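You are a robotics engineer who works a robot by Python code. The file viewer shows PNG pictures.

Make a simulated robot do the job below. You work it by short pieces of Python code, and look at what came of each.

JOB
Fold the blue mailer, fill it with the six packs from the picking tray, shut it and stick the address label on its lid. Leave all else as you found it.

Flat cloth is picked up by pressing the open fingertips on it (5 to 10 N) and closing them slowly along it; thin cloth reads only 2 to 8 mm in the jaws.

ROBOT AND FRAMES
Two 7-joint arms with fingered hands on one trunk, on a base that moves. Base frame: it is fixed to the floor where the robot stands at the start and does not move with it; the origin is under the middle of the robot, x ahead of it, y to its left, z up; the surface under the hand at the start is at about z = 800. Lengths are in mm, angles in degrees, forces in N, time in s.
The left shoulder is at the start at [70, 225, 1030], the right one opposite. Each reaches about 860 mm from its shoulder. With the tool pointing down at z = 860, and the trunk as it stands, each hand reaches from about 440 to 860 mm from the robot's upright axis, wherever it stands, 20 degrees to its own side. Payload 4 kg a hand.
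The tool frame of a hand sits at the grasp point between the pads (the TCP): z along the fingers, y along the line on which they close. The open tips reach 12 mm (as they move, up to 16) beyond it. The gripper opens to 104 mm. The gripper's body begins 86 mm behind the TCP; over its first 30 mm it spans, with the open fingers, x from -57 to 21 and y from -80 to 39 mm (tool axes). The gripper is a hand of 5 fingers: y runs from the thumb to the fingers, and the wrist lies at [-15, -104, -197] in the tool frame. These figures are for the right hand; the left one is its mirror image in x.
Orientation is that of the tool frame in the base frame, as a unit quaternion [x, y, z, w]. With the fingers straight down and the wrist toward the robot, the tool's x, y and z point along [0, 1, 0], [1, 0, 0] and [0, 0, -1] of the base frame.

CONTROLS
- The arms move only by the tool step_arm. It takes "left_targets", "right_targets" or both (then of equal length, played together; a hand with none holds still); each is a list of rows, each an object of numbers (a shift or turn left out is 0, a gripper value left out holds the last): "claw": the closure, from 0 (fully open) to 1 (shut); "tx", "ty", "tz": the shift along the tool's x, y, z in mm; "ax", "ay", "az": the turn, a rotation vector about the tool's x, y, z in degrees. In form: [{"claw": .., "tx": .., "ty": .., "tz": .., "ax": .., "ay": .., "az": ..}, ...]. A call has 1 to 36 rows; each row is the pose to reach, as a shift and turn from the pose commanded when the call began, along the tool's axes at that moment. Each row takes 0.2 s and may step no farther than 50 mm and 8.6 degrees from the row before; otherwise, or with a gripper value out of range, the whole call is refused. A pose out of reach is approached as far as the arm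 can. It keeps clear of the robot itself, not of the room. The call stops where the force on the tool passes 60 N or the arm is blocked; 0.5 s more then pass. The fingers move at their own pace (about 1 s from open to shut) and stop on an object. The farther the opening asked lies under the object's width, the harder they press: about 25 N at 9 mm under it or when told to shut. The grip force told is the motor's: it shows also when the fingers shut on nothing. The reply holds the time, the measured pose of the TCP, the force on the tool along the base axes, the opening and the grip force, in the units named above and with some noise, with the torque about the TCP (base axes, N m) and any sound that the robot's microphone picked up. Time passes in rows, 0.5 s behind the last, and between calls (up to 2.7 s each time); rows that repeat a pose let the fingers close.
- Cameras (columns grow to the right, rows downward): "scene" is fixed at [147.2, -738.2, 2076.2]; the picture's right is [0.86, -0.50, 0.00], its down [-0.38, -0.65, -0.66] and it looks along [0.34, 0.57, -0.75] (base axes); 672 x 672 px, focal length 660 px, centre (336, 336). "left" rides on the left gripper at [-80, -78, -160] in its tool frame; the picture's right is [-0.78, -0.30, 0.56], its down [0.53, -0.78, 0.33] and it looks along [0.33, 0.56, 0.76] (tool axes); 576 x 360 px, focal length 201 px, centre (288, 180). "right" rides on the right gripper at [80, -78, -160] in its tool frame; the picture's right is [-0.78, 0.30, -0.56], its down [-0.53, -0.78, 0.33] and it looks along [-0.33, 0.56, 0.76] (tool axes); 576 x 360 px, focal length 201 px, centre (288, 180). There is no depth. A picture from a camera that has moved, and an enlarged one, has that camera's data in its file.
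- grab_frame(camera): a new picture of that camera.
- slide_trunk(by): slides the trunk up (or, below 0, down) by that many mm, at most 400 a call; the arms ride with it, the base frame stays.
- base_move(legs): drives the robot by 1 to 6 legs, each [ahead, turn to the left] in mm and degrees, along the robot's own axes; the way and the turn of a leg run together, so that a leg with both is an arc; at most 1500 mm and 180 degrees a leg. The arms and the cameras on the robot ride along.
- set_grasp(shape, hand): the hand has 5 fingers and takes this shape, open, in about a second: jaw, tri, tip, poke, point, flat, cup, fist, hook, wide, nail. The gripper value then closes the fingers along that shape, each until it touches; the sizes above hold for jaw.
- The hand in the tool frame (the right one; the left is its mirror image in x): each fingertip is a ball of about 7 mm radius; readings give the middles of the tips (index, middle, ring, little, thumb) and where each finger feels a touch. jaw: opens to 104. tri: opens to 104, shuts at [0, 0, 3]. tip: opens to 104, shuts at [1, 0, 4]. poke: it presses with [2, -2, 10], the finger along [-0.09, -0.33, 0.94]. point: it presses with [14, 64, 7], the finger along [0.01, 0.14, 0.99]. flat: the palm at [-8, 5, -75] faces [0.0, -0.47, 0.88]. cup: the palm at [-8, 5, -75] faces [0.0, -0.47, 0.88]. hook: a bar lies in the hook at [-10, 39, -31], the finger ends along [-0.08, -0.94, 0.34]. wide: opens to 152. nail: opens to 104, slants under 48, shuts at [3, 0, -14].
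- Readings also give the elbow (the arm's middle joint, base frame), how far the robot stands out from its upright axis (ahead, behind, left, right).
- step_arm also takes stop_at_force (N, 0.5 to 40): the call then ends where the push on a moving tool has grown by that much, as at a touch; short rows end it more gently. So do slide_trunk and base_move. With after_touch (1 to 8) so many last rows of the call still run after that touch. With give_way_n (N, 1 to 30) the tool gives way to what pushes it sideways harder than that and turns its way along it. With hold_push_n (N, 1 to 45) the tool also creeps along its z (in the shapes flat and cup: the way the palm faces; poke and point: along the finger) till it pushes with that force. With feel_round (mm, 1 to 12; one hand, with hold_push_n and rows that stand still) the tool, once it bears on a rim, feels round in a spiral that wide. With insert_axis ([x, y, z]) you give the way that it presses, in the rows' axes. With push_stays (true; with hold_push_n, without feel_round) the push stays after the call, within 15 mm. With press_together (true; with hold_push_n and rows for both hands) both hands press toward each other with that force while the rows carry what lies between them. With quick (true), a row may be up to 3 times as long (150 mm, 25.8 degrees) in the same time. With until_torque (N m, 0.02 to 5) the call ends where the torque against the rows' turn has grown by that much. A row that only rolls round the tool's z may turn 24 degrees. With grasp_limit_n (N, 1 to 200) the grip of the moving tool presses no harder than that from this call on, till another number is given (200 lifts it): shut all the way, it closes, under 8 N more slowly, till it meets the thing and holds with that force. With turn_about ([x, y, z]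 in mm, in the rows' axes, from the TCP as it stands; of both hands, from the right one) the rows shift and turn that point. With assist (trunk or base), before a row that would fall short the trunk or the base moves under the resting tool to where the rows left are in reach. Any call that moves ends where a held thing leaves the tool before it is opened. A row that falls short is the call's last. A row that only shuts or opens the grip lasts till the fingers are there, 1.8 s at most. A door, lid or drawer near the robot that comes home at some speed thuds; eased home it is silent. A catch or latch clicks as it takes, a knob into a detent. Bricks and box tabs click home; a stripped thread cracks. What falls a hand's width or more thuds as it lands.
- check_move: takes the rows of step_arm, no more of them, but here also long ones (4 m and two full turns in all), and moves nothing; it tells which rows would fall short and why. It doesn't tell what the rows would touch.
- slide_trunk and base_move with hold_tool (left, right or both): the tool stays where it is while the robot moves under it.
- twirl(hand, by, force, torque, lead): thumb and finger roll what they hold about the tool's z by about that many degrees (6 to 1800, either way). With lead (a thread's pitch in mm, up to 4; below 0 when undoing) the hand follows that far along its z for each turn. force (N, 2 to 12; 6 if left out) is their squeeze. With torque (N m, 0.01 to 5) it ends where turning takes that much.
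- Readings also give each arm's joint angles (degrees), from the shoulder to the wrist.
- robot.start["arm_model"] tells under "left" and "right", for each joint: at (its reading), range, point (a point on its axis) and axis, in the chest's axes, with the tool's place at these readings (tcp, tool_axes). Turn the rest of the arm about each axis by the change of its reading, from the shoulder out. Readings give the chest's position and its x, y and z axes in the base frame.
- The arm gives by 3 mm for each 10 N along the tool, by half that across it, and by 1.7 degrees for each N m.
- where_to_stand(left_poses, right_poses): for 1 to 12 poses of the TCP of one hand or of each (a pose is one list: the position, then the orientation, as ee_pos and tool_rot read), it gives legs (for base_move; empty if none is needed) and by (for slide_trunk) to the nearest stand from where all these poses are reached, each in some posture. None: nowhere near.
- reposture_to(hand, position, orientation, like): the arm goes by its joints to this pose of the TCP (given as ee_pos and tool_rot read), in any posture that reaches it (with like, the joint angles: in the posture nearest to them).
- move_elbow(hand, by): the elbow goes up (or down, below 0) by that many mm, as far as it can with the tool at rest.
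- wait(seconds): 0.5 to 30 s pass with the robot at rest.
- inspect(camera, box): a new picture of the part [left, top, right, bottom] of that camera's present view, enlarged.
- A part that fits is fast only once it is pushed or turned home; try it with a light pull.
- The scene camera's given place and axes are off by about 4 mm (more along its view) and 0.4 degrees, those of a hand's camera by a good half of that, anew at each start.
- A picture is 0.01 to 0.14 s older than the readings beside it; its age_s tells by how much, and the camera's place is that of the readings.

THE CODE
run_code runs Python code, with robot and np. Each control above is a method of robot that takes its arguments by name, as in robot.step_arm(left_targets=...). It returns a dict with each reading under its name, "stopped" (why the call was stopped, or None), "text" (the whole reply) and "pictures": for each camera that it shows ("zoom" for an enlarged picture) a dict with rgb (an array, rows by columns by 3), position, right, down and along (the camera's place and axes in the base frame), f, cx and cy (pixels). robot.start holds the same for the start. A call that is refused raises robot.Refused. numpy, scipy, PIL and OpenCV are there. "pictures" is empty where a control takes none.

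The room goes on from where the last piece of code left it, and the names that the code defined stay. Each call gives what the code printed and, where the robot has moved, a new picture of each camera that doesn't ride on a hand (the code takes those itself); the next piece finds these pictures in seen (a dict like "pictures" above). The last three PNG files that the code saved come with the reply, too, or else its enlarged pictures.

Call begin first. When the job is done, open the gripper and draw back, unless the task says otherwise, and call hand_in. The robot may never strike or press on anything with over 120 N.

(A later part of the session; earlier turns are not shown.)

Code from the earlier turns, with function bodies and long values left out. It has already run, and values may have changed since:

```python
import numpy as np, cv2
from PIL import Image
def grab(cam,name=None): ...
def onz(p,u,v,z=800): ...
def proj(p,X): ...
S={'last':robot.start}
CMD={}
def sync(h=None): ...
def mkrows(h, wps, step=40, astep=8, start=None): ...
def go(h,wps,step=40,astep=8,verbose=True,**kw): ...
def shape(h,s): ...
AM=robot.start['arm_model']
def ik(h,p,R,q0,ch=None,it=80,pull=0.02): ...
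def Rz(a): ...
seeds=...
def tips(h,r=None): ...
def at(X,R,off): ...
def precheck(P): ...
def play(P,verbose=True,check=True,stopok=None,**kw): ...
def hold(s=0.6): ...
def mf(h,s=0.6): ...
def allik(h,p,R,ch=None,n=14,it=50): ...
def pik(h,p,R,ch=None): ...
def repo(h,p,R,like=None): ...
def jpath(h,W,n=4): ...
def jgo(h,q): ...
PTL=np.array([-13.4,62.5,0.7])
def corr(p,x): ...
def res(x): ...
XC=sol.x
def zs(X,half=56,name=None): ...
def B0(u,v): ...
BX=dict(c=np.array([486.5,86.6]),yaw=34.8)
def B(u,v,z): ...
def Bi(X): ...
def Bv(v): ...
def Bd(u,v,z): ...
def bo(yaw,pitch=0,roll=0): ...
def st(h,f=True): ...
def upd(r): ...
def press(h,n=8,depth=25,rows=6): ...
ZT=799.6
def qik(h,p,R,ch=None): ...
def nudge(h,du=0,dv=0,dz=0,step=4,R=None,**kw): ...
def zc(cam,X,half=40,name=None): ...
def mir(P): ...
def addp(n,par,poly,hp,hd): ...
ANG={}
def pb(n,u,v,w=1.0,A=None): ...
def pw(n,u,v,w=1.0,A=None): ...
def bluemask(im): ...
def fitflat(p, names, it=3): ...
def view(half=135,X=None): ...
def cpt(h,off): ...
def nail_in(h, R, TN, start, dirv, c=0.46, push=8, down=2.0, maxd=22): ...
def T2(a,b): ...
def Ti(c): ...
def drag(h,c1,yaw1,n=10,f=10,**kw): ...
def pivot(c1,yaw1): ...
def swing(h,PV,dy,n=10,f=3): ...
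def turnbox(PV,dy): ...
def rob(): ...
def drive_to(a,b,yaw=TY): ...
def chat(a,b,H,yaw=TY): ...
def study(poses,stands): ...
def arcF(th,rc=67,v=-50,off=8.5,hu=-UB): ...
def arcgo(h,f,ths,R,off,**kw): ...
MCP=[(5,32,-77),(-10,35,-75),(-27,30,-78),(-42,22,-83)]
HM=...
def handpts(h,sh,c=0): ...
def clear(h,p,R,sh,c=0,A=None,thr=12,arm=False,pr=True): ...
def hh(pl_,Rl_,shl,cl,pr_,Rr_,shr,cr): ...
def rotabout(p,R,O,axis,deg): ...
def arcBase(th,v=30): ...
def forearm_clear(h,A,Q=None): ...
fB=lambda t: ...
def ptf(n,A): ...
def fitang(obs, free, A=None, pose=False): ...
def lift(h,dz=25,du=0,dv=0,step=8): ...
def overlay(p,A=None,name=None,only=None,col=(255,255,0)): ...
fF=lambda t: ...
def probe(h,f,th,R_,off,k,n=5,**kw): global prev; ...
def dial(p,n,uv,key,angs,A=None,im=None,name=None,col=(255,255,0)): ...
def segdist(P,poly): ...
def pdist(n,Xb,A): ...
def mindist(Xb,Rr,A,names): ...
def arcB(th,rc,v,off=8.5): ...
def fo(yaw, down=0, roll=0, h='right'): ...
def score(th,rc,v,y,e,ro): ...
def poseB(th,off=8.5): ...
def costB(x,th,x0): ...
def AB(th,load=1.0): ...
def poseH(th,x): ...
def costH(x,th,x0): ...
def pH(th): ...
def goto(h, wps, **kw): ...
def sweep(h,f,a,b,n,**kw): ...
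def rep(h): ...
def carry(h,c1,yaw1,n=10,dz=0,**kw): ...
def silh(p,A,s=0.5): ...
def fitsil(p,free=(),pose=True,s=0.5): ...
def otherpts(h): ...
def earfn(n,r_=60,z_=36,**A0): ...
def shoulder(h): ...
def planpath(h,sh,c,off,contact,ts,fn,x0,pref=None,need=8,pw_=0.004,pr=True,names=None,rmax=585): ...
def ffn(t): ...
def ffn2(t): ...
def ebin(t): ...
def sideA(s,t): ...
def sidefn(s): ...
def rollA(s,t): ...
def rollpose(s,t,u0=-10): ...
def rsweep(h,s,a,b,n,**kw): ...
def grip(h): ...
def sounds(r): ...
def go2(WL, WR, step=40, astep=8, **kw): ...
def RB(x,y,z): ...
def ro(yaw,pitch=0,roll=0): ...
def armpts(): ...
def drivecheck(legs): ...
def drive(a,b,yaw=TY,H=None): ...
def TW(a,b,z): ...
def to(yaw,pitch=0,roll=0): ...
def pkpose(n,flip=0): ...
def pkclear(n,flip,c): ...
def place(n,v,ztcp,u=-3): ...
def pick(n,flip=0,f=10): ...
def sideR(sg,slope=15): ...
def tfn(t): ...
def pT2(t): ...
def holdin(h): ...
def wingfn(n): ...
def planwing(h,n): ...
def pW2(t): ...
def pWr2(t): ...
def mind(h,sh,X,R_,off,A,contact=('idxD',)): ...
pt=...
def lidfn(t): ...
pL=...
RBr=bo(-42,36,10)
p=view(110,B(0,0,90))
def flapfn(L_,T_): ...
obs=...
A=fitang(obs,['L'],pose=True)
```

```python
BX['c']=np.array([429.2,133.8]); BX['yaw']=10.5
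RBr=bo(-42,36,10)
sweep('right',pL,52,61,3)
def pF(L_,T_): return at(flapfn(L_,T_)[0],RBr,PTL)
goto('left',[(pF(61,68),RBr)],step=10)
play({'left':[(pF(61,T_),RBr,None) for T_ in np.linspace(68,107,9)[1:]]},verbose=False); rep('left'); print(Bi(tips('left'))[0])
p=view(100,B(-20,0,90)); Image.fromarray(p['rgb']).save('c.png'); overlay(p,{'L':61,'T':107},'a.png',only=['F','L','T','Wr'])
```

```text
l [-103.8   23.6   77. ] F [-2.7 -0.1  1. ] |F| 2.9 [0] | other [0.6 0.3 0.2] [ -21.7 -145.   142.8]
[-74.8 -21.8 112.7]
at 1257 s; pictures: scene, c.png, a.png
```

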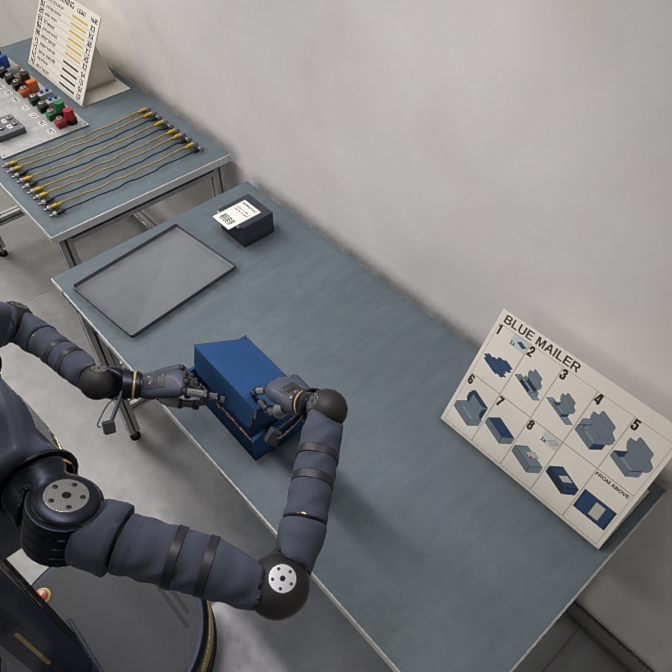

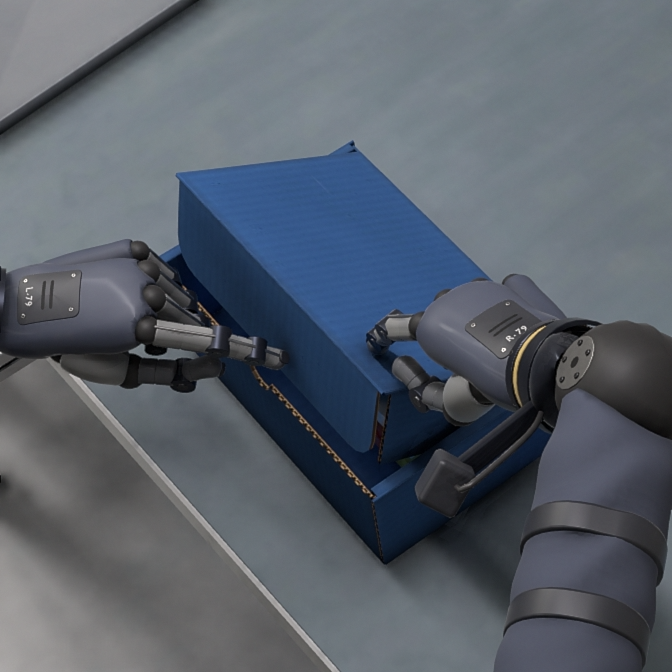

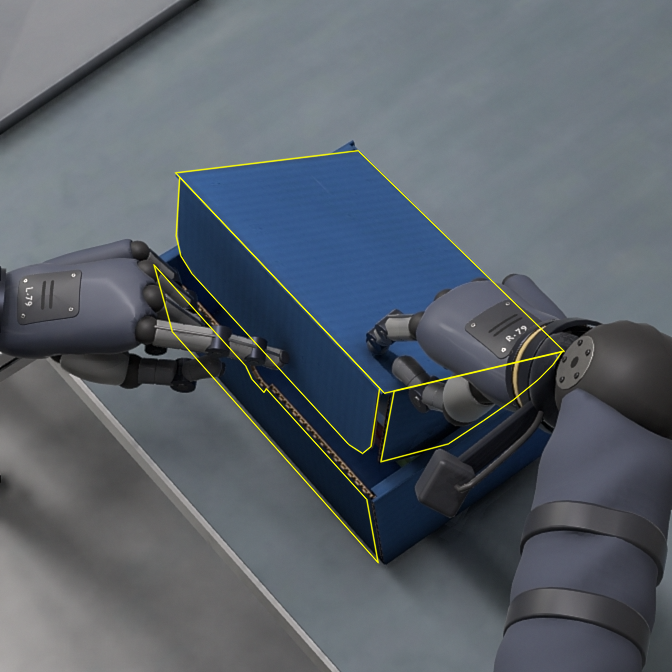

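```python
BX['c']=BX['c']+Bd(2.5,0,0)[:2]
Ls=np.linspace(61,69.5,5)[1:]
play({'left':[(pF(L_,107)+Bd(0,0,1.5),RBr,None) for L_ in Ls],'right':[(pL(L_)[0],pL(L_)[1],None) for L_ in Ls]},verbose=False)
print(Bv(S['last']['left_wrist_force']),Bv(S['last']['right_wrist_force']))
p=view(100,B(-20,0,90)); Image.fromarray(p['rgb']).save('c.png'); overlay(p,{'L':69.5,'T':107},'a.png',only=['F','L','T','Wr'])
```

```text
!! off right [-3.7 -0.6  3.3] 0.2
[-1.6  0.5  0.9] [ 0.8 -0.4 -0.3]
at 1259 s; pictures: scene, c.png, a.png
```

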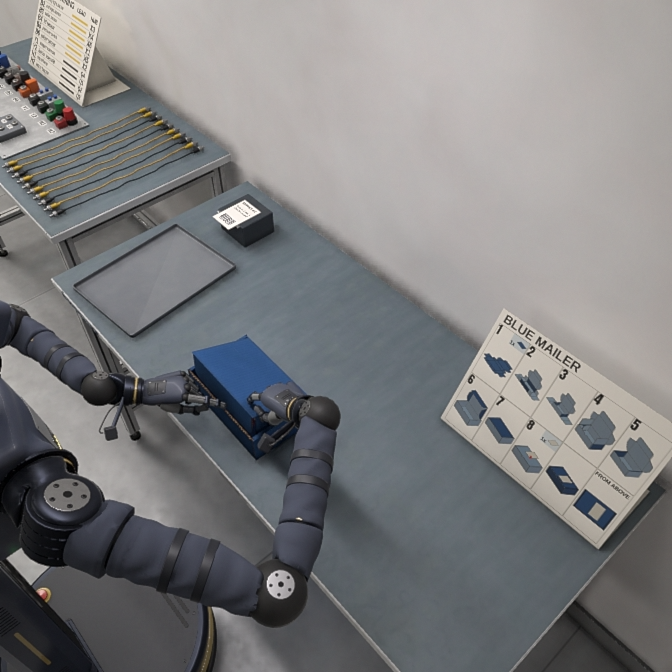

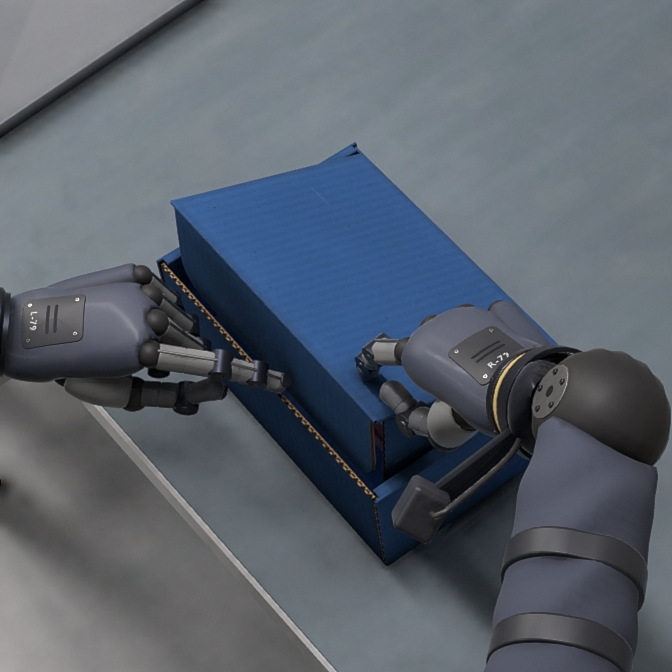

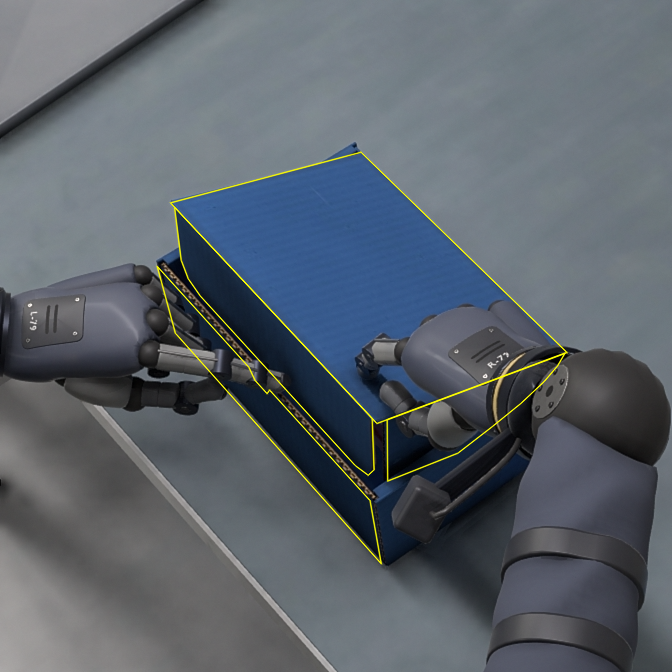

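```python
BX['c']=BX['c']+Bd(2,0,0)[:2]
go('left',[(CMD['left'][0]+Bd(-28,3,2),None)],step=10,verbose=False)
p=view(100,B(-20,0,90)); Image.fromarray(p['rgb']).save('c.png')
sweep('right',pL,69.5,78,3); rep('right')
sweep('right',pL,78,86,3); rep('right'); print(Bi(tips('right'))[0])
p=view(100,B(-20,0,90)); Image.fromarray(p['rgb']).save('d.png')
```

```text
!! off right [-5.3 -1.   3.3] 0.4
r [ -43.7 -143.4  109.9] F [0.  0.1 1.8] |F| 1.9 [0] | other [0.  0.1 0.2] [-137.7   27.    57.5]
r [ -47.4 -143.6   90.8] F [0.4 0.1 0.8] |F| 0.9 [0] | other [ 0.1 -0.3 -0.2] [-137.6   27.1   57.5]
[-57.4 -81.9 102.2]
at 1263 s; pictures: scene, c.png, d.png
```

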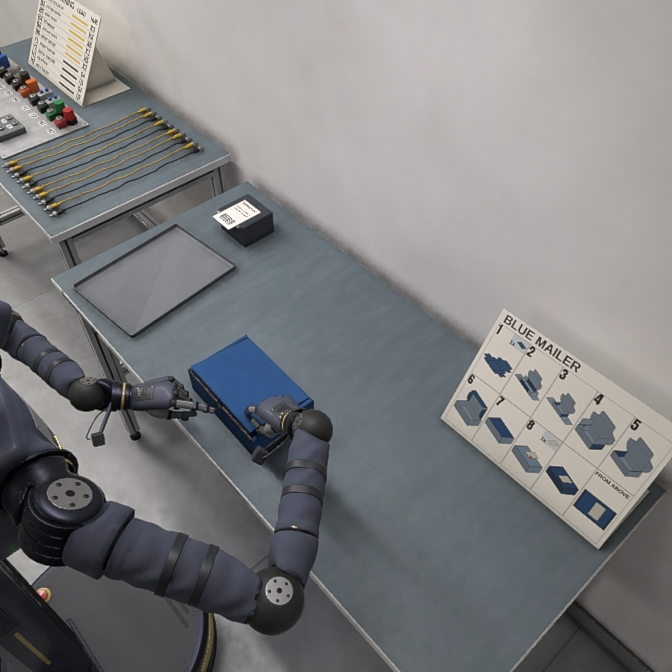

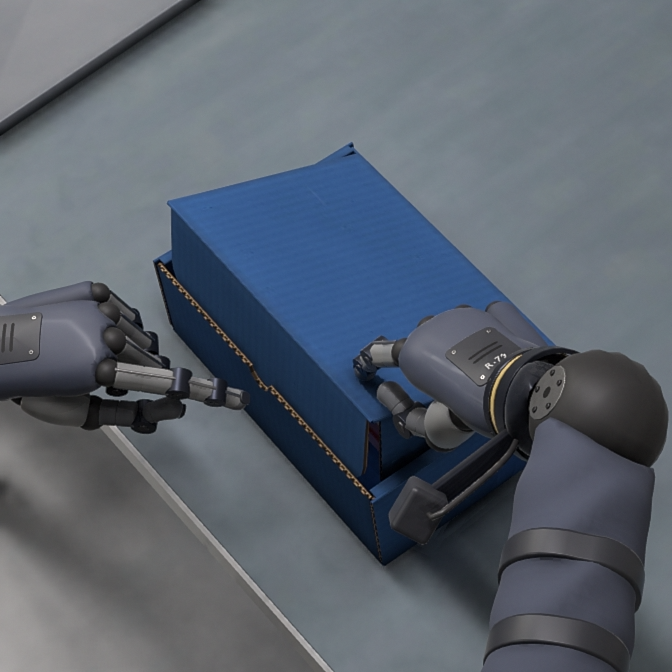

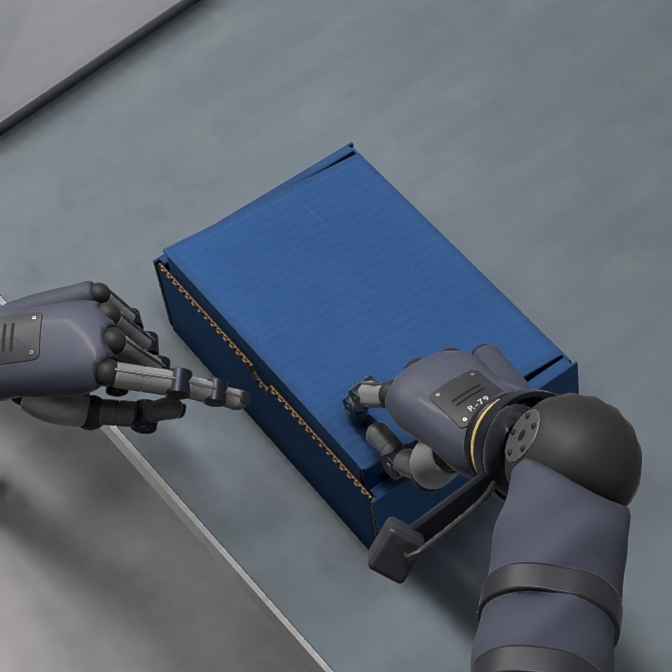

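```python
for i in range(8):
    r=go('right',[(CMD['right'][0]+Bd(0,0,-3),None)],step=3,verbose=False); F=mf('right',0.5); print(Bi(tips('right'))[0],Bv(F),S['last'].get('right_touch')[0] is not None,[k for k,t in enumerate(S['last']['right_touch']) if t])
    if F[2]>6: break
p=view(100,B(-20,0,90)); Image.fromarray(p['rgb']).save('d.png'); q=zc('left',B(-80,60,80),110,'b.png')
```

```text
!! off right [-4.3 -0.5  3.3] 0.4
[-57.3 -80.9 100.8] [0.8 0.2 2.8] True [0]
  !! off right [-4.9  0.2  2.7] 0.5
[-57.7 -79.6  97.2] [-0.2 -0.3  1.9] True [0]
  !! off right [-3.5  0.   3.8] 0.5
[-56.5 -79.   94.3] [-0.5 -0.4  1.8] True [0]
[-57.  -80.4  92.1] [-0.1  0.7  1.4] True [0]
[-56.9 -80.2  89.7] [-0.1  0.2  1.7] True [0]
[-58.7 -80.   85.7] [0.1 0.1 1.8] True [0]
  !! off right [-5.1 -0.9  2.8] 0.3
[-58.3 -81.2  82.5] [-0.   0.3  1.2] True [0]
  !! off right [-4.5 -2.3  4.1] 0.7
[-58.  -81.6  81.6] [ 0.1 -0.4  3.6] True [0]
at 1272 s; pictures: scene, d.png, b.png
```

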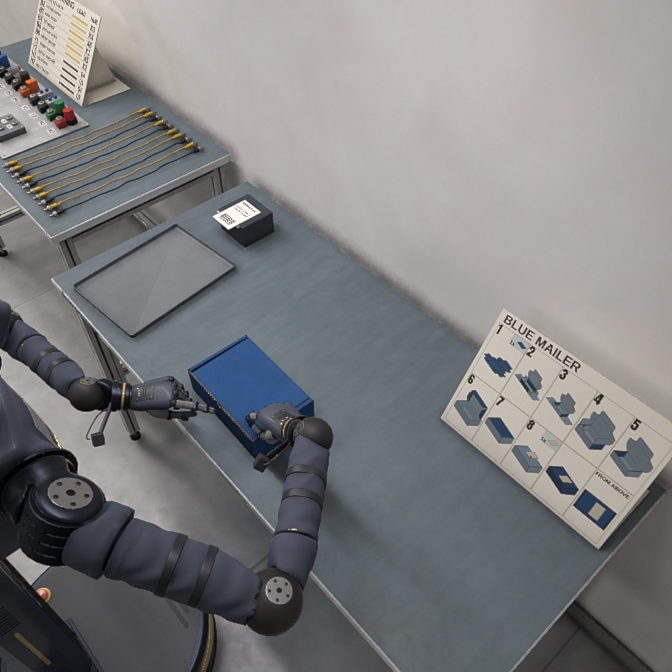

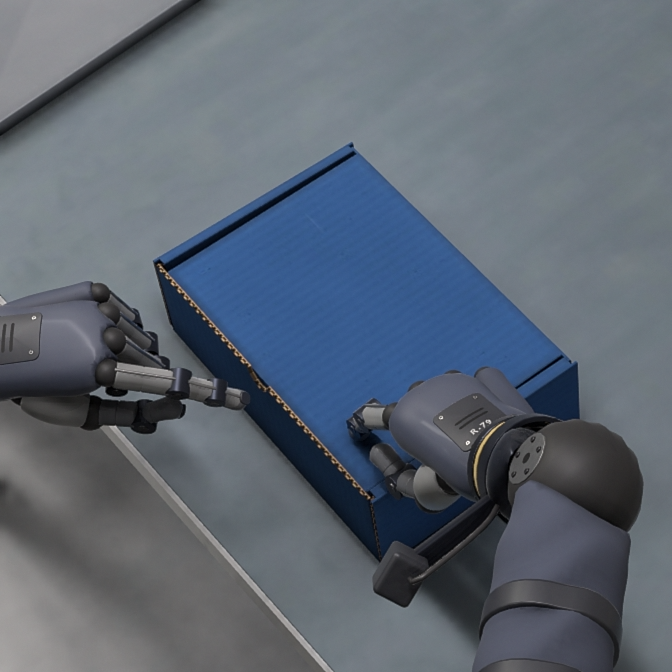

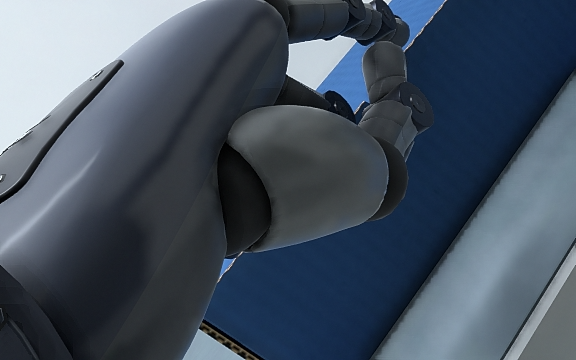

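```python
go('right',[(CMD['right'][0]+Bd(0,0,-1.5),None)],step=3,verbose=False); rep('right'); print(Bi(tips('right'))[0])
hold(25); rep('right')
for i in range(5):
    r=go('right',[(CMD['right'][0]+Bd(0,0,3.5),None)],step=2,verbose=False); F=mf('right',0.5); print(Bi(tips('right'))[0],Bv(F),[k for k,t in enumerate(S['last']['right_touch']) if t])
goto('right',[(CMD['right'][0]+Bd(0,0,40),None),(CMD['right'][0]+Bd(0,-140,60),None)],step=20)
hold(3)
p=view(100,B(-20,0,90)); Image.fromarray(p['rgb']).save('d.png')
```

```text
!! off right [-4.6 -1.8  5.1] 0.8
r [ -47.6 -143.7   69.9] F [-0.3 -0.   4.4] |F| 4.4 [0] | other [-0.1  0.3 -0.5] [-137.8   27.1   57.6]
[-57.5 -81.5  82.7]
r [ -47.7 -143.4   70.2] F [0.4 1.  4.7] |F| 4.8 [0] | other [0.  0.1 0.2] [-137.9   27.2   57.7]
  !! off right [-4.8 -0.4  3.7] 0.5
[-56.9 -80.5  82.9] [0.1 0.9 2.9] [0]
Traceback (most recent call last):
  File "code158", line 4, in <module>
    r=go('right',[(CMD['right'][0]+Bd(0,0,3.5),None)],step=2,verbose=False); F=mf('right',0.5); print(Bi(tips('right'))[0],Bv(F),[k for k,t in enumerate(S['last']['right_touch']) if t])
                                                                                                                                                         ~~~~~~~~~^^^^^^^^^^^^^^^
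KeyError: 'right_touch'
at 1302 s; pictures: scene
```

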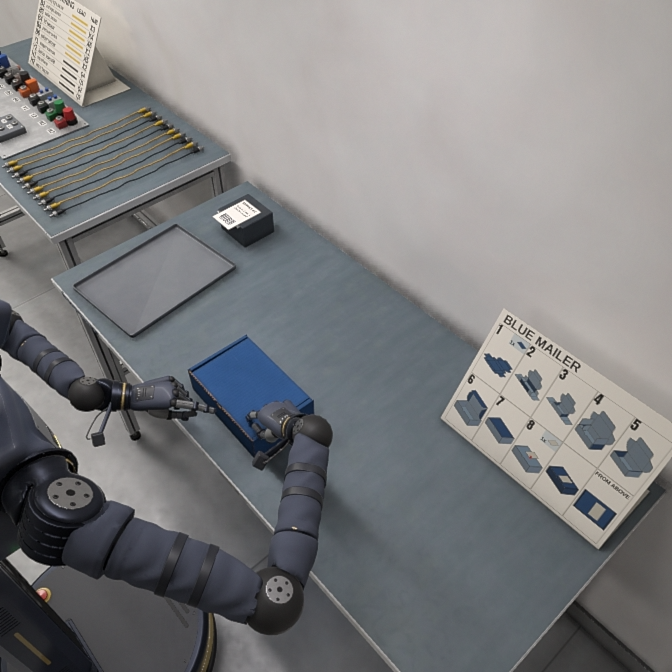

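```python
print(Bi(tips('right'))[0])
goto('right',[(CMD['right'][0]+Bd(0,0,40),None),(CMD['right'][0]+Bd(0,-160,60),None)],step=20)
goto('left',[(CMD['left'][0]+Bd(-10,0,0),None)])
hold(4)
p=view(90,B(0,0,60)); Image.fromarray(p['rgb']).save('d.png')
ANG['L']=93.5; ANG['T']=88
overlay(p,None,'a.png',only=['F','L','Sr','Sl','B'])
q=zc('right',B(0,0,70),170,'b.png')
```

```text
[-55.8 -81.8  85. ]
  !! off right [-3.3 -2.2  4.7] 0.3
at 1311 s; pictures: scene, d.png, a.png, b.png
```

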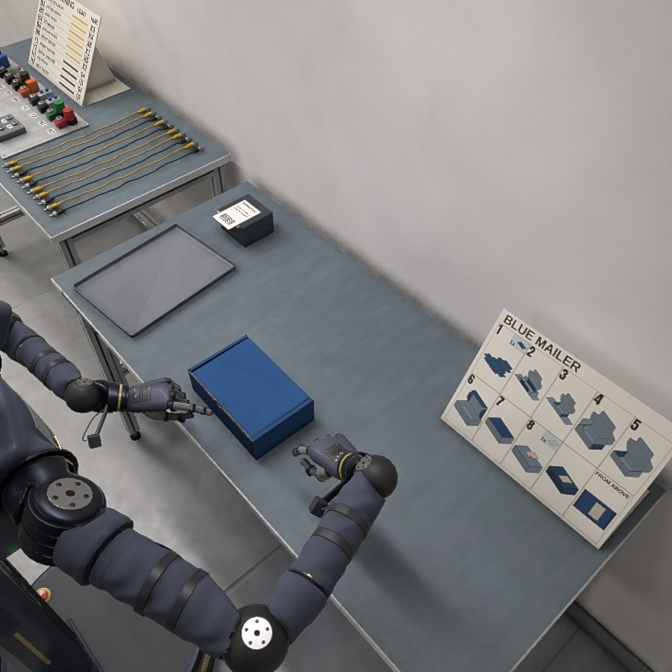

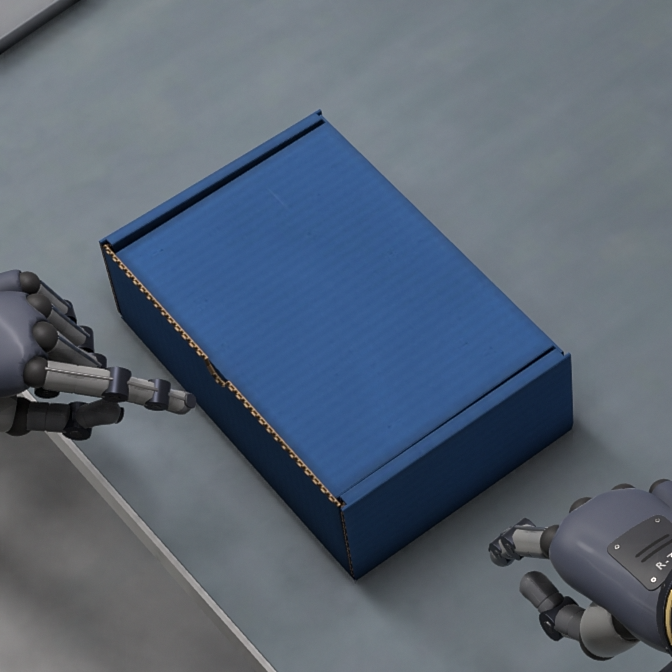

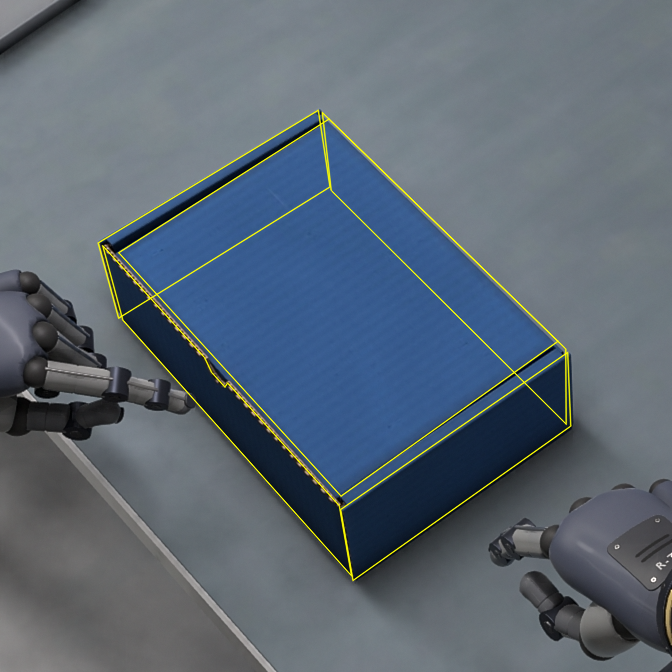

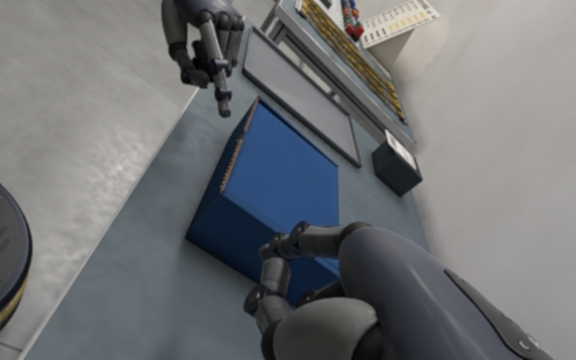

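```python
r=robot.inspect(camera='scene',box=[188,165,300,277]); pD=corr(r['pictures']['zoom'],XC); Image.fromarray(pD['rgb']).save('a.png')
r=robot.inspect(camera='scene',box=[505,420,625,540]); pB=corr(r['pictures']['zoom'],XC); Image.fromarray(pB['rgb']).save('b.png')
```

```text
at 1311 s; pictures: a.png, b.png
```

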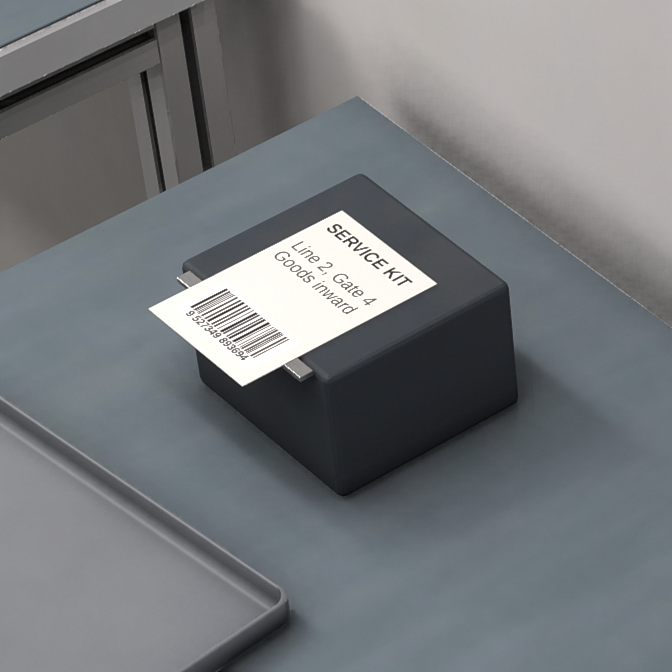

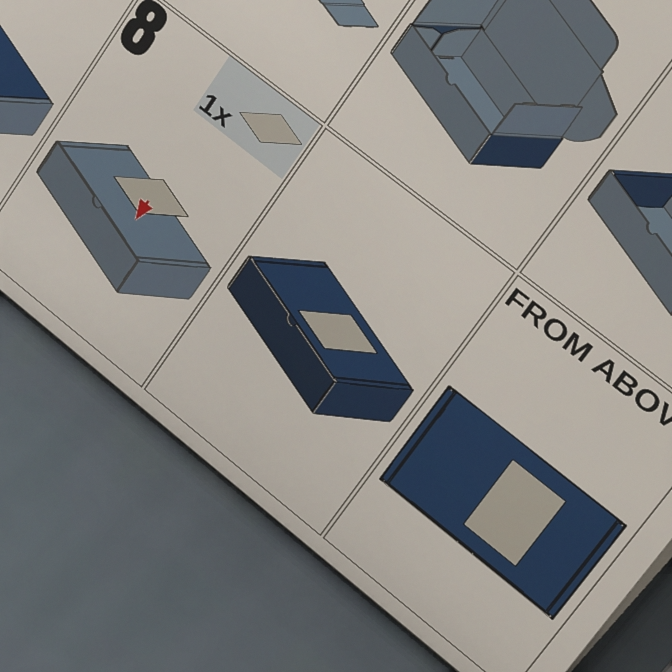

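```python
Hm=cv2.getPerspectiveTransform(np.float32([[450,386],[627,523],[553,618],[380,479]]),np.float32([[82,126],[82,-126],[-82,-126],[-82,126]]))
lab=cv2.perspectiveTransform(np.float32([[[514,460],[566,500],[517,566],[464,524],[473,552]]]),Hm)[0]; print(lab,lab[:4].mean(0))
bot=[onz(pD,*uv,ZT) for uv in [(344,496),(518,403),(201,381)]]
for b_,uv in zip(bot,[(328,378),(508,287),(183,264)]):
    zs_=np.arange(30,140,0.5); e=[np.linalg.norm(proj(pD,b_+[0,0,z])-uv) for z in zs_]; print(b_,Ti(b_[:2]),zs_[np.argmin(e)],min(e))
for z in (70,75,80):
    Lc=np.array([onz(pD,*uv,ZT+z) for uv in [(149,308),(242,386),(437,284),(340,210)]]); print(z,[Ti(x[:2]) for x in Lc],np.linalg.norm(Lc-np.roll(Lc,-1,0),axis=1))
print(Ti(onz(pD,357,96,ZT)[:2]))
```

```text
[[ 55.3  16. ]
 [ 55.9 -57.5]
 [-57.1 -59.2]
 [-57.5  17. ]
 [-80.1 -10.4]] [ -0.8 -20.9]
[655.7 644.9 799.6] [477.4 499.2] 73.0 0.38190414382427634
[759.4 664.3 799.6] [582.9 497.3] 71.5 0.3656500345228648
[631.  758.5 799.6] [476.2 615.5] 72.0 1.3008884728800898
70 [array([446.6, 601.1]), array([445.8, 524.5]), array([560.3, 523.7]), array([560.2, 601. ])] [ 76.5 114.5  77.4 113.5]
75 [array([443.5, 595.5]), array([442.7, 519.2]), array([556.7, 518.4]), array([556.6, 595.4])] [ 76.2 114.   77.1 113. ]
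80 [array([440.5, 589.9]), array([439.6, 513.9]), array([553.1, 513.1]), array([553. , 589.8])] [ 75.9 113.5  76.7 112.6]
[676.3 753. ]
at 1311 s; pictures: none, as the robot has not moved
```

```python
for k in HM: print(k,HM[k])
print(MCP)
am=robot.start['arm_model']['left']; print([j['range'] for j in am['joints']] if 'joints' in am else am)
print(seeds)
ps=seen['scene'] if 'scene' in seen else None
ps=corr(ps,XC)
for uv in [(57,239),(230,157),(52,279)]: print(uv,Ti(onz(ps,*uv,ZT)[:2]))
```

```text
('jaw', 0) [[(5, 50, -33), (5, 56, -9), (5.3, 57.7, 2.9)], [(-10, 63, -41), (-10, 63, -13), (-10.7, 59.8, 3.4)], [(-27, 55, -40), (-28, 59, -14), (-28, 59.2, 0.7)], [(-43, 44, -52), (-43, 53, -33), (-43.6, 56.6, -19)], [(2, -42, -52), (0, -52, -16), (0.3, -59.3, 2.2)]]
('jaw', 0.6) [[(5, 45, -31), (5, 40, -7), (5.7, 27.7, 4.2)], [(-10, 52, -35), (-10, 41, -8), (-11, 27.8, 3.7)], [(-27, 42, -37), (-28, 37, -12), (-27.5, 29.2, -0.3)], [(-43, 26, -46), (-43, 28, -26), (-43, 29.6, -11.8)], [(2, -37, -52), (0, -35, -15), (0.9, -28.5, 3.5)]]
('jaw', 1) [[(5, 23, -32), (6, 16, -7), (6.5, 5, 4.2)], [(-10, 35, -30), (-10, 18, -8), (-10, 5, 3)], [(-27, 26, -34), (-27, 16, -10), (-27.3, 5, 1.4)], [(-42, 10, -47), (-42, 7, -26), (-42, 5, -12)], [(2, -30, -50), (0, -9, -16), (-1, -5, 2)]]
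('nail', 0.55) [[(2, 60, -41), (1, 49, -18), (0.2, 31, -14.2)], [(-10, 31, -30), (-9, 2, -31), (-9, -4, -47)], [(-26, 25, -36), (-25, -2, -39), (-25, -7.5, -55)], [(-40, 17, -47), (-38, -3, -46), (-37, -8, -62)], [(2, -46, -54), (1, -51, -21), (0.8, -31.1, -14.1)]]
('nail', 1) [[(4, 40, -31), (4, 22, -13), (4, 5, -13.6)], [(-10, 31, -30), (-9, 2, -31), (-9, -4, -47)], [(-26, 25, -36), (-25, -2, -39), (-25, -7.5, -55)], [(-40, 17, -47), (-38, -3, -46), (-37, -8, -62)], [(2, -45, -54), (1, -27, -19), (1.5, -6, -15)]]
('tip', 0) [[(3, 48, -33), (1, 54, -9), (0.3, 55.8, 3)], [(-10, 31, -30), (-9, 2, -31), (-9, -4, -47)], [(-26, 25, -36), (-25, -2, -39), (-25, -7.5, -55)], [(-40, 17, -47), (-38, -3, -46), (-37, -8, -62)], [(2, -42, -52), (0, -52, -16), (0.5, -57, 2)]]
('tip', 1) [[(4, 23, -32), (2, 16, -7), (1, 5, 4)], [(-10, 31, -30), (-9, 2, -31), (-9, -4, -47)], [(-26, 25, -36), (-25, -2, -39), (-25, -7.5, -55)], [(-40, 17, -47), (-38, -3, -46), (-37, -8, -62)], [(2, -30, -50), (0, -9, -16), (0, -5, 3)]]
('poke', 0) [[(4, 23, -32), (3, 14, -8), (2, 1.4, 3.2)], [(-10, 31, -30), (-9, 2, -31), (-9, -4, -47)], [(-26, 25, -36), (-25, -2, -39), (-25, -7.5, -55)], [(-40, 17, -47), (-38, -3, -46), (-37, -8, -62)], [(8, -38, -52), (10, -13, -23), (8, 0, -39)]]
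('point', 0) [[(9, 50, -33), (12, 57, -9), (13.4, 62.5, 0.7)], [(-10, 31, -30), (-9, 2, -31), (-9, -4, -47)], [(-26, 25, -36), (-25, -2, -39), (-25, -7.5, -55)], [(-40, 17, -47), (-38, -3, -46), (-37, -8, -62)], [(14, -16, -48), (17, 15, -24), (18, 31, -27)]]
('flat', 0) [[(9, 65, -48), (11, 84, -33), (12.7, 96.6, -24.5)], [(-10, 72, -47), (-11, 92, -31), (-11.3, 106, -19.9)], [(-30, 63, -47), (-32, 82, -30), (-33.5, 94.8, -19.8)], [(-48, 50, -58), (-52, 65, -45), (-54.8, 75.9, -36)], [(28, 15, -68), (36, 40, -55), (40, 55.6, -47.3)]]
('hook', 0) [[(6, 62, -45), (7, 54, -23), (7.4, 34.6, -16.1)], [(-10, 68, -40), (-10, 59, -16), (-10.6, 41.1, -7.8)], [(-27, 60, -46), (-28, 51, -23), (-27.8, 33.1, -15.6)], [(-46, 45, -55), (-48, 39, -36), (-48.9, 24, -29.4)], [(30, 15, -64), (42, 35, -52), (49, 49, -42)]]
('wide', 0) [[(5, 68, -48), (6, 81, -27), (6, 84, -12)], [(-10, 74, -57), (-11, 84, -30), (-11, 84, -11)], [(-27, 66, -52), (-27, 79, -30), (-26, 82, -14)], [(-44, 52, -62), (-45, 68, -48), (-46, 75, -34)], [(4, -40, -53), (6, -62, -21), (8, -84, -10)]]
[(5, 32, -77), (-10, 35, -75), (-27, 30, -78), (-42, 22, -83)]
{'at': [131.99, 13.92, 61.52, 125.99, 69.2, 108.66, 35.41], 'range': [[-66.0, 170.0], [-23.0, 147.0], [-147.0, 147.0], [2.0, 144.0], [-164.0, 164.0], [-115.0, 115.0], [-172.0, 172.0]], 'point': [[69.9, 154.8, 0.1], [69.9, 224.8, 0.1], [141.3, 248.6, 64.4], [298.4, 321.2, 218.7], [224.2, 389.6, 210.9], [53.6, 505.4, 166.8], [86.7, 505.4, 122.9]], 'axis': [[0.0, -1.0, -0.0002], [-0.6691, -0.0001, 0.7432], [-0.7214, -0.2404, -0.6495], [-0.5029, -0.4629, 0.73], [0.8092, -0.549, 0.2093], [-0.4627, -0.815, -0.349], [-0.602, -0.0001, 0.7985]], 'slides': [False, False, False, False, False, False, False], 'tcp': [158.1, 490.4, -30.4], 'tool_axes': [[0.0, 1.0, 0.0001],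 [1.0, 0.0, 0.0003], [0.0003, 0.0001, -1.0]]}
{'right': [[80, 65, -70, 106, 65, -70, 30], [57, 79, -94, 113, 3, -47, 98], [60, 50, -60, 80, 30, -60, 60], [60, 50, -60, 80, 60, -60, -30]], 'left': [[80, 65, -70, 106, 65, -70, 30], [57, 79, -94, 113, 3, -47, 98], [60, 50, -60, 80, 30, -60, 60], [60, 50, -60, 80, 60, -60, -30]]}
(57, 239) [ 89.9 898. ]
(230, 157) [713.5 899.4]
(52, 279) [  1.8 751.2]
at 1311 s; pictures: none, as the robot has not moved
```

```python
rng_=np.random.default_rng(0)
def sols(h,p,R,ch=None,n=14):
    rg=np.array(AM[h]['range']); out=[]
    for i in range(n):
        sd=np.array([60,50,-60,90,0,0,0],float)+rng_.uniform(-1,1,7)*[50,35,50,20,160,90,160]
        q,e,m,pts=ik(h,np.array(p,float),R,sd,ch,it=60)
        if e<3 and not any(np.abs(q-o[1]).max()<45 for o in out): out.append((m,q,pts[3]))
    out.sort(key=lambda o:-o[0]); return [(int(m),np.round(q).astype(int).tolist(),int(e[2]-ZT)) for m,q,e in out[:3]]
def upR(yaw,down=0): return to(yaw,90-down)*Rz(180)
for st_ in [(-331,330,1100),(-331,200,1100)]:
    for y in (0,-20,20):
        print(st_,y,'B',sols('left',TW(452,560,73),upR(y),chat(*st_)))
    print(st_,'A',sols('left',TW(452,560,73),to(0,62),chat(*st_)))
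for st_ in [(-420,-60,1150),(-420,60,1150)]:
    for y in (0,-20):
        print('lid',st_,y,'B',sols('left',B(-45,-20,115),upR(y,22),chat(*st_)))
    print('lid',st_,'A',sols('left',B(-45,-20,115),to(0,70),chat(*st_)))
```

```text
(-331, 330, 1100) 0 B [(47, [67, 34, -74, 76, 30, -50, -125], 194), (14, [67, 34, -73, 76, -150, 50, 55], 193), (2, [45, -20, 28, 76, -16, -60, 157], 91)]
(-331, 330, 1100) -20 B [(45, [83, 41, -102, 72, -116, 23, 31], 266), (26, [86, 40, -107, 72, 65, -21, -146], 277), (17, [44, -5, 19, 72, 13, -69, 143], 75)]
(-331, 330, 1100) 20 B [(47, [73, 25, -82, 68, 24, -65, -102], 211), (20, [87, 24, -108, 68, -143, 59, 91], 276), (8, [44, -15, 8, 68, 146, 60, 19], 84)]
(-331, 330, 1100) A [(54, [52, 35, -66, 72, -57, -38, 118], 132), (40, [53, 35, -69, 72, 124, 39, -61], 138), (36, [32, 14, -17, 72, -65, -11, 83], 37)]
(-331, 200, 1100) 0 B [(40, [77, 47, -91, 71, 47, -33, -132], 246), (31, [80, 47, -95, 71, -132, 32, 51], 255), (1, [78, -22, 92, 71, -31, -53, 107], 233)]
(-331, 200, 1100) -20 B [(60, [68, 49, -74, 62, -90, 31, -15], 219), (25, [93, 46, -121, 62, -45, 14, -33], 301), (15, [90, -8, 116, 62, 136, 62, -99], 293)]
(-331, 200, 1100) 20 B [(52, [80, 39, -95, 69, 33, -51, -104], 250), (10, [69, 38, -75, 69, -153, 56, 67], 206), (10, [49, -13, 32, 69, 152, 55, -6], 100)]
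(-331, 200, 1100) A [(63, [46, 43, -54, 65, 100, 24, -39], 134), (49, [33, 26, -14, 65, 36, 4, -6], 62), (46, [33, 23, -8, 65, -29, 4, 53], 54)]
lid (-420, -60, 1150) 0 B [(24, [88, 31, -100, 119, -129, 82, 94], 334), (24, [83, 31, -95, 119, 50, -85, -89], 314), (1, [16, -22, -17, 119, 154, 108, 3], 63)]
lid (-420, -60, 1150) -20 B [(21, [81, 41, -92, 122, -129, 73, 67], 307), (21, [74, 40, -84, 122, 49, -78, -116], 277), (1, [16, -22, -8, 122, -14, -110, 161], 63)]
lid (-420, -60, 1150) A [(29, [14, 28, -57, 115, -78, -60, 92], 64), (29, [16, 29, -59, 115, 103, 62, -88], 68), (4, [-16, -19, -11, 115, -8, 7, -14], 45)]
lid (-420, 60, 1150) 0 B [(30, [93, 8, -105, 104, -122, 81, 103], 363), (28, [87, 9, -98, 104, 54, -86, -81], 328)]
lid (-420, 60, 1150) -20 B [(33, [82, 18, -93, 111, -129, 79, 76], 304), (33, [87, 18, -98, 111, 53, -75, -100], 329)]
lid (-420, 60, 1150) A [(35, [26, 12, -72, 102, 103, 73, -93], 58), (34, [24, 12, -70, 102, -78, -71, 86], 55)]
at 1311 s; pictures: none, as the robot has not moved
```

```python
r=upd(robot.base_move(legs=[[-120,0]])); sync(); print(r['stopped'],Ti(rob()[0]),rob()[1])
goto('right',[(RB(430,-300,ZT+230),to(45,15,0))])
goto('left',[(RB(400,170,ZT+150),to(-30,45,0)),(RB(610,260,ZT+220),to(0,65,0))])
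shape('left','tip')
print(S['last']['left_joint angles'])
Rt=upR(0,10); pt=CMD['left'][0]
for sg in (1,-1):
    W=[(pt,to(0,65+15*k/4)*Rz(sg*45*k)) for k in (1,2,3,4)]
    rows=mkrows('left',W); q=S['last']['left_joint angles']
    for r_ in rows: q,e,m,pts=ik('left',r_[0],r_[1],q,it=20)
    print(sg,np.round(q),e,m,precheck({'left':rows})[1][:200])
```

```text
None [-498.1   65.3] 11.5
Traceback (most recent call last):
  File "code164", line 3, in <module>
    goto('left',[(RB(400,170,ZT+150),to(-30,45,0)),(RB(610,260,ZT+220),to(0,65,0))])
    ~~~~^^^^^^^^^^^^^^^^^^^^^^^^^^^^^^^^^^^^^^^^^^^^^^^^^^^^^^^^^^^^^^^^^^^^^^^^^^^^
  File "code62", line 3, in goto
    kw.setdefault('verbose',False); r=go(h,wps,**kw); tgt=CMD[h]
                                      ~~^^^^^^^^^^^^
  File "code5", line 70, in go
    return play({h:mkrows(h,wps,step,astep)},verbose=verbose,**kw)
  File "code15", line 14, in play
    if not ok: raise Abort('precheck: '+t)
               ^^^^^^^^^^^^^^^^^^^^^^^^^^^
Abort: precheck: left hand would fall short: row 3, 4, 5 (row 3: joint 4 at its end (1 is at the shoulder); short by 10.0 mm and 1.0 degrees; another posture of the arm reaches the last pose; with assist the robot looks for a place from which the rows are in reach)
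left fingertips at the last pose, as now bent (base frame): [[367.0, 390.0, 1076.0], [282.0, 397.0, 1037.0], [273.0, 411.0, 1036.0], [267.0, 422.0, 1038.0], [330.0, 380.0, 1058.0]]
at 1314 s; pictures: scene
```

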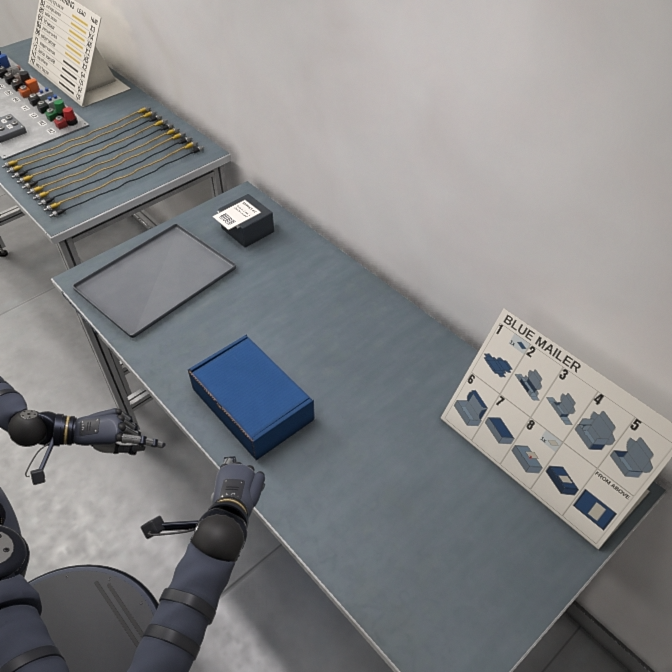

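```python
goto('left',[(RB(450,110,ZT+130),to(-35,42,5)),(RB(610,260,ZT+220),to(0,65,0))])
shape('left','tip')
print(S['last']['left_joint angles'])
pt=CMD['left'][0]; WW={}
for sg in (1,-1):
    W=[(pt,to(0,65+15*k/4)*Rz(sg*45*k)) for k in (1,2,3,4)]; WW[sg]=W
    rows=mkrows('left',W); q=S['last']['left_joint angles']
    for r_ in rows: q,e,m,pts=ik('left',r_[0],r_[1],q,it=20)
    print(sg,np.round(q),e,m,precheck({'left':rows})[1][:200])
```

```text
[28.0, 57.6, -46.2, 119.1, -44.8, -49.0, 97.1]
1 [  94.   59.  -96.  118.   51.  -66. -112.] 5.96181804358887e-13 26.38270320701598 every row is in reach
left fingertips at the last pose, as now bent (base frame): [[329.0, 395.0, 962.0], [295.0, 379.0, 1033.0], [290.0, 362.0, 1038.0], [286.0, 350.0, 1040.0], [349.0, 399.0, 1080.0]
-1 [  37.  -20.   19.  118.  -17. -104.  154.] 3.6106181458042166e-13 2.8435621003992857 every row is in reach
left fingertips at the last pose, as now bent (base frame): [[329.0, 395.0, 962.0], [295.0, 379.0, 1033.0], [291.0, 362.0, 1037.0], [286.0, 350.0, 1040.0], [349.0, 399.0, 1080.0]
at 1320 s; pictures: scene
```

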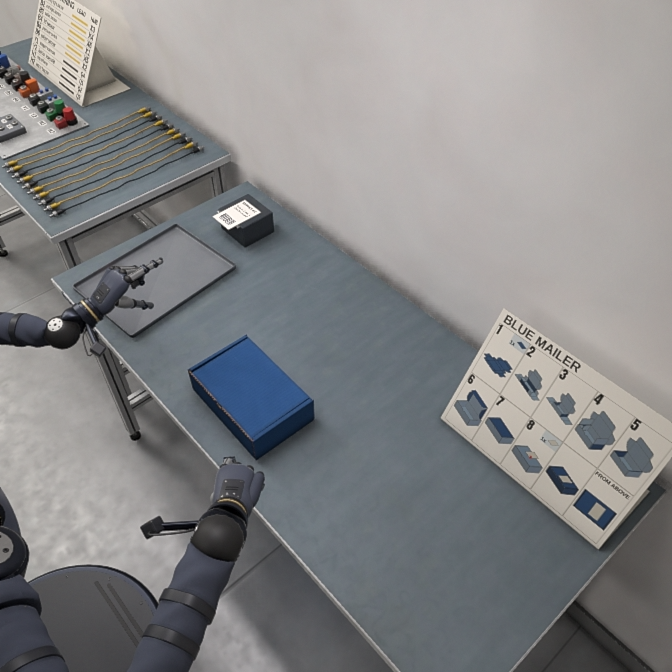

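```python
goto('left',WW[1]); print(S['last']['left_joint angles'],np.array(S['last']['left_elbow'])[2]-ZT)
drive(-335,275)
print(Ti(CMD['left'][0][:2]),CMD['left'][0][2]-ZT)
q1=grab('left','b.png')
q2=zc('left',TW(480,560,73),130,'c.png')
```

```text
[115.4, 54.9, -122.6, 117.5, 53.9, -55.7, -103.0] 444.19999999999993
box clearance (159, 'Sl', 29) lowest 164
stand [-334.8  274.6] 12.6 1166.5
[274.9 541.4] 220.29999999999995
at 1338 s; pictures: scene, b.png, c.png
```

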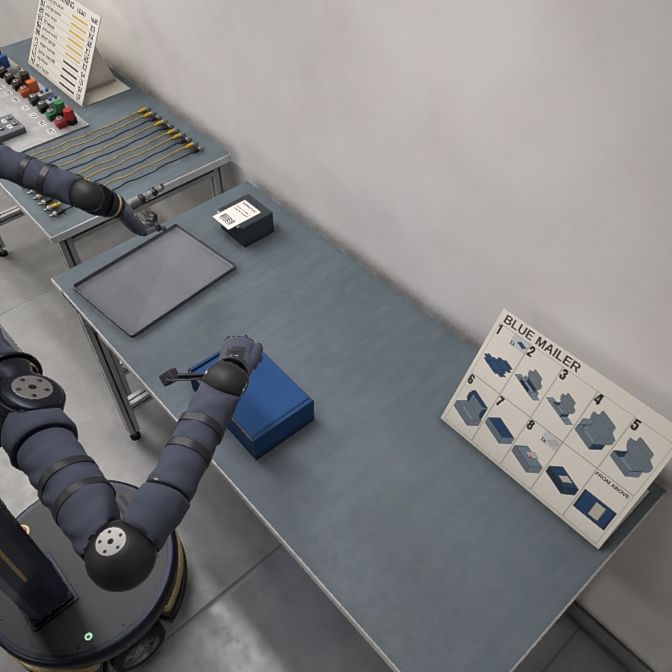

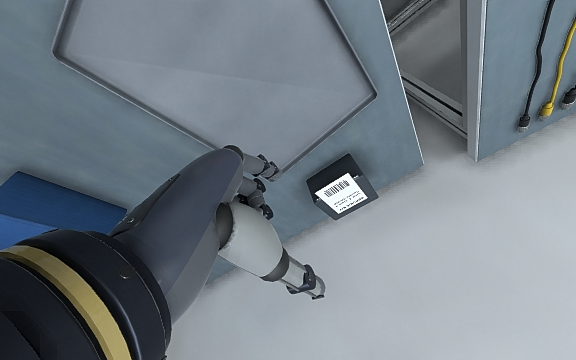

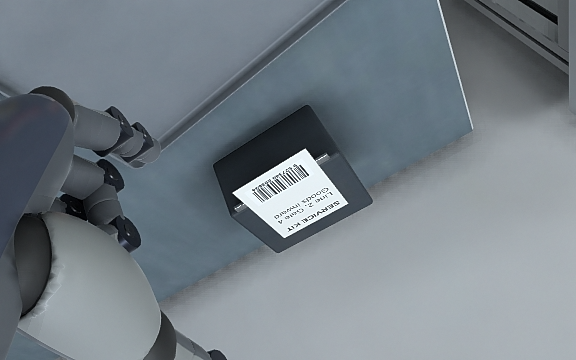

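```python
r=upd(robot.slide_trunk(by=-60)); sync()
goto('left',[(TW(385,560,110),upR(0,6),0.7)],step=30)
print(S['last']['left_joint angles'],np.array(S['last']['left_elbow'])[2]-ZT,S['last']['left_gripper_width'])
q2=zc('left',TW(475,560,73),85,'c.png')
pD2=zs(TW(470,560,73),56,'a.png')
```

```text
[103.3, 44.2, -122.7, 91.6, 49.9, -39.8, -106.3] 352.9999999999999 32.3
at 1343 s; pictures: scene, c.png, a.png
```

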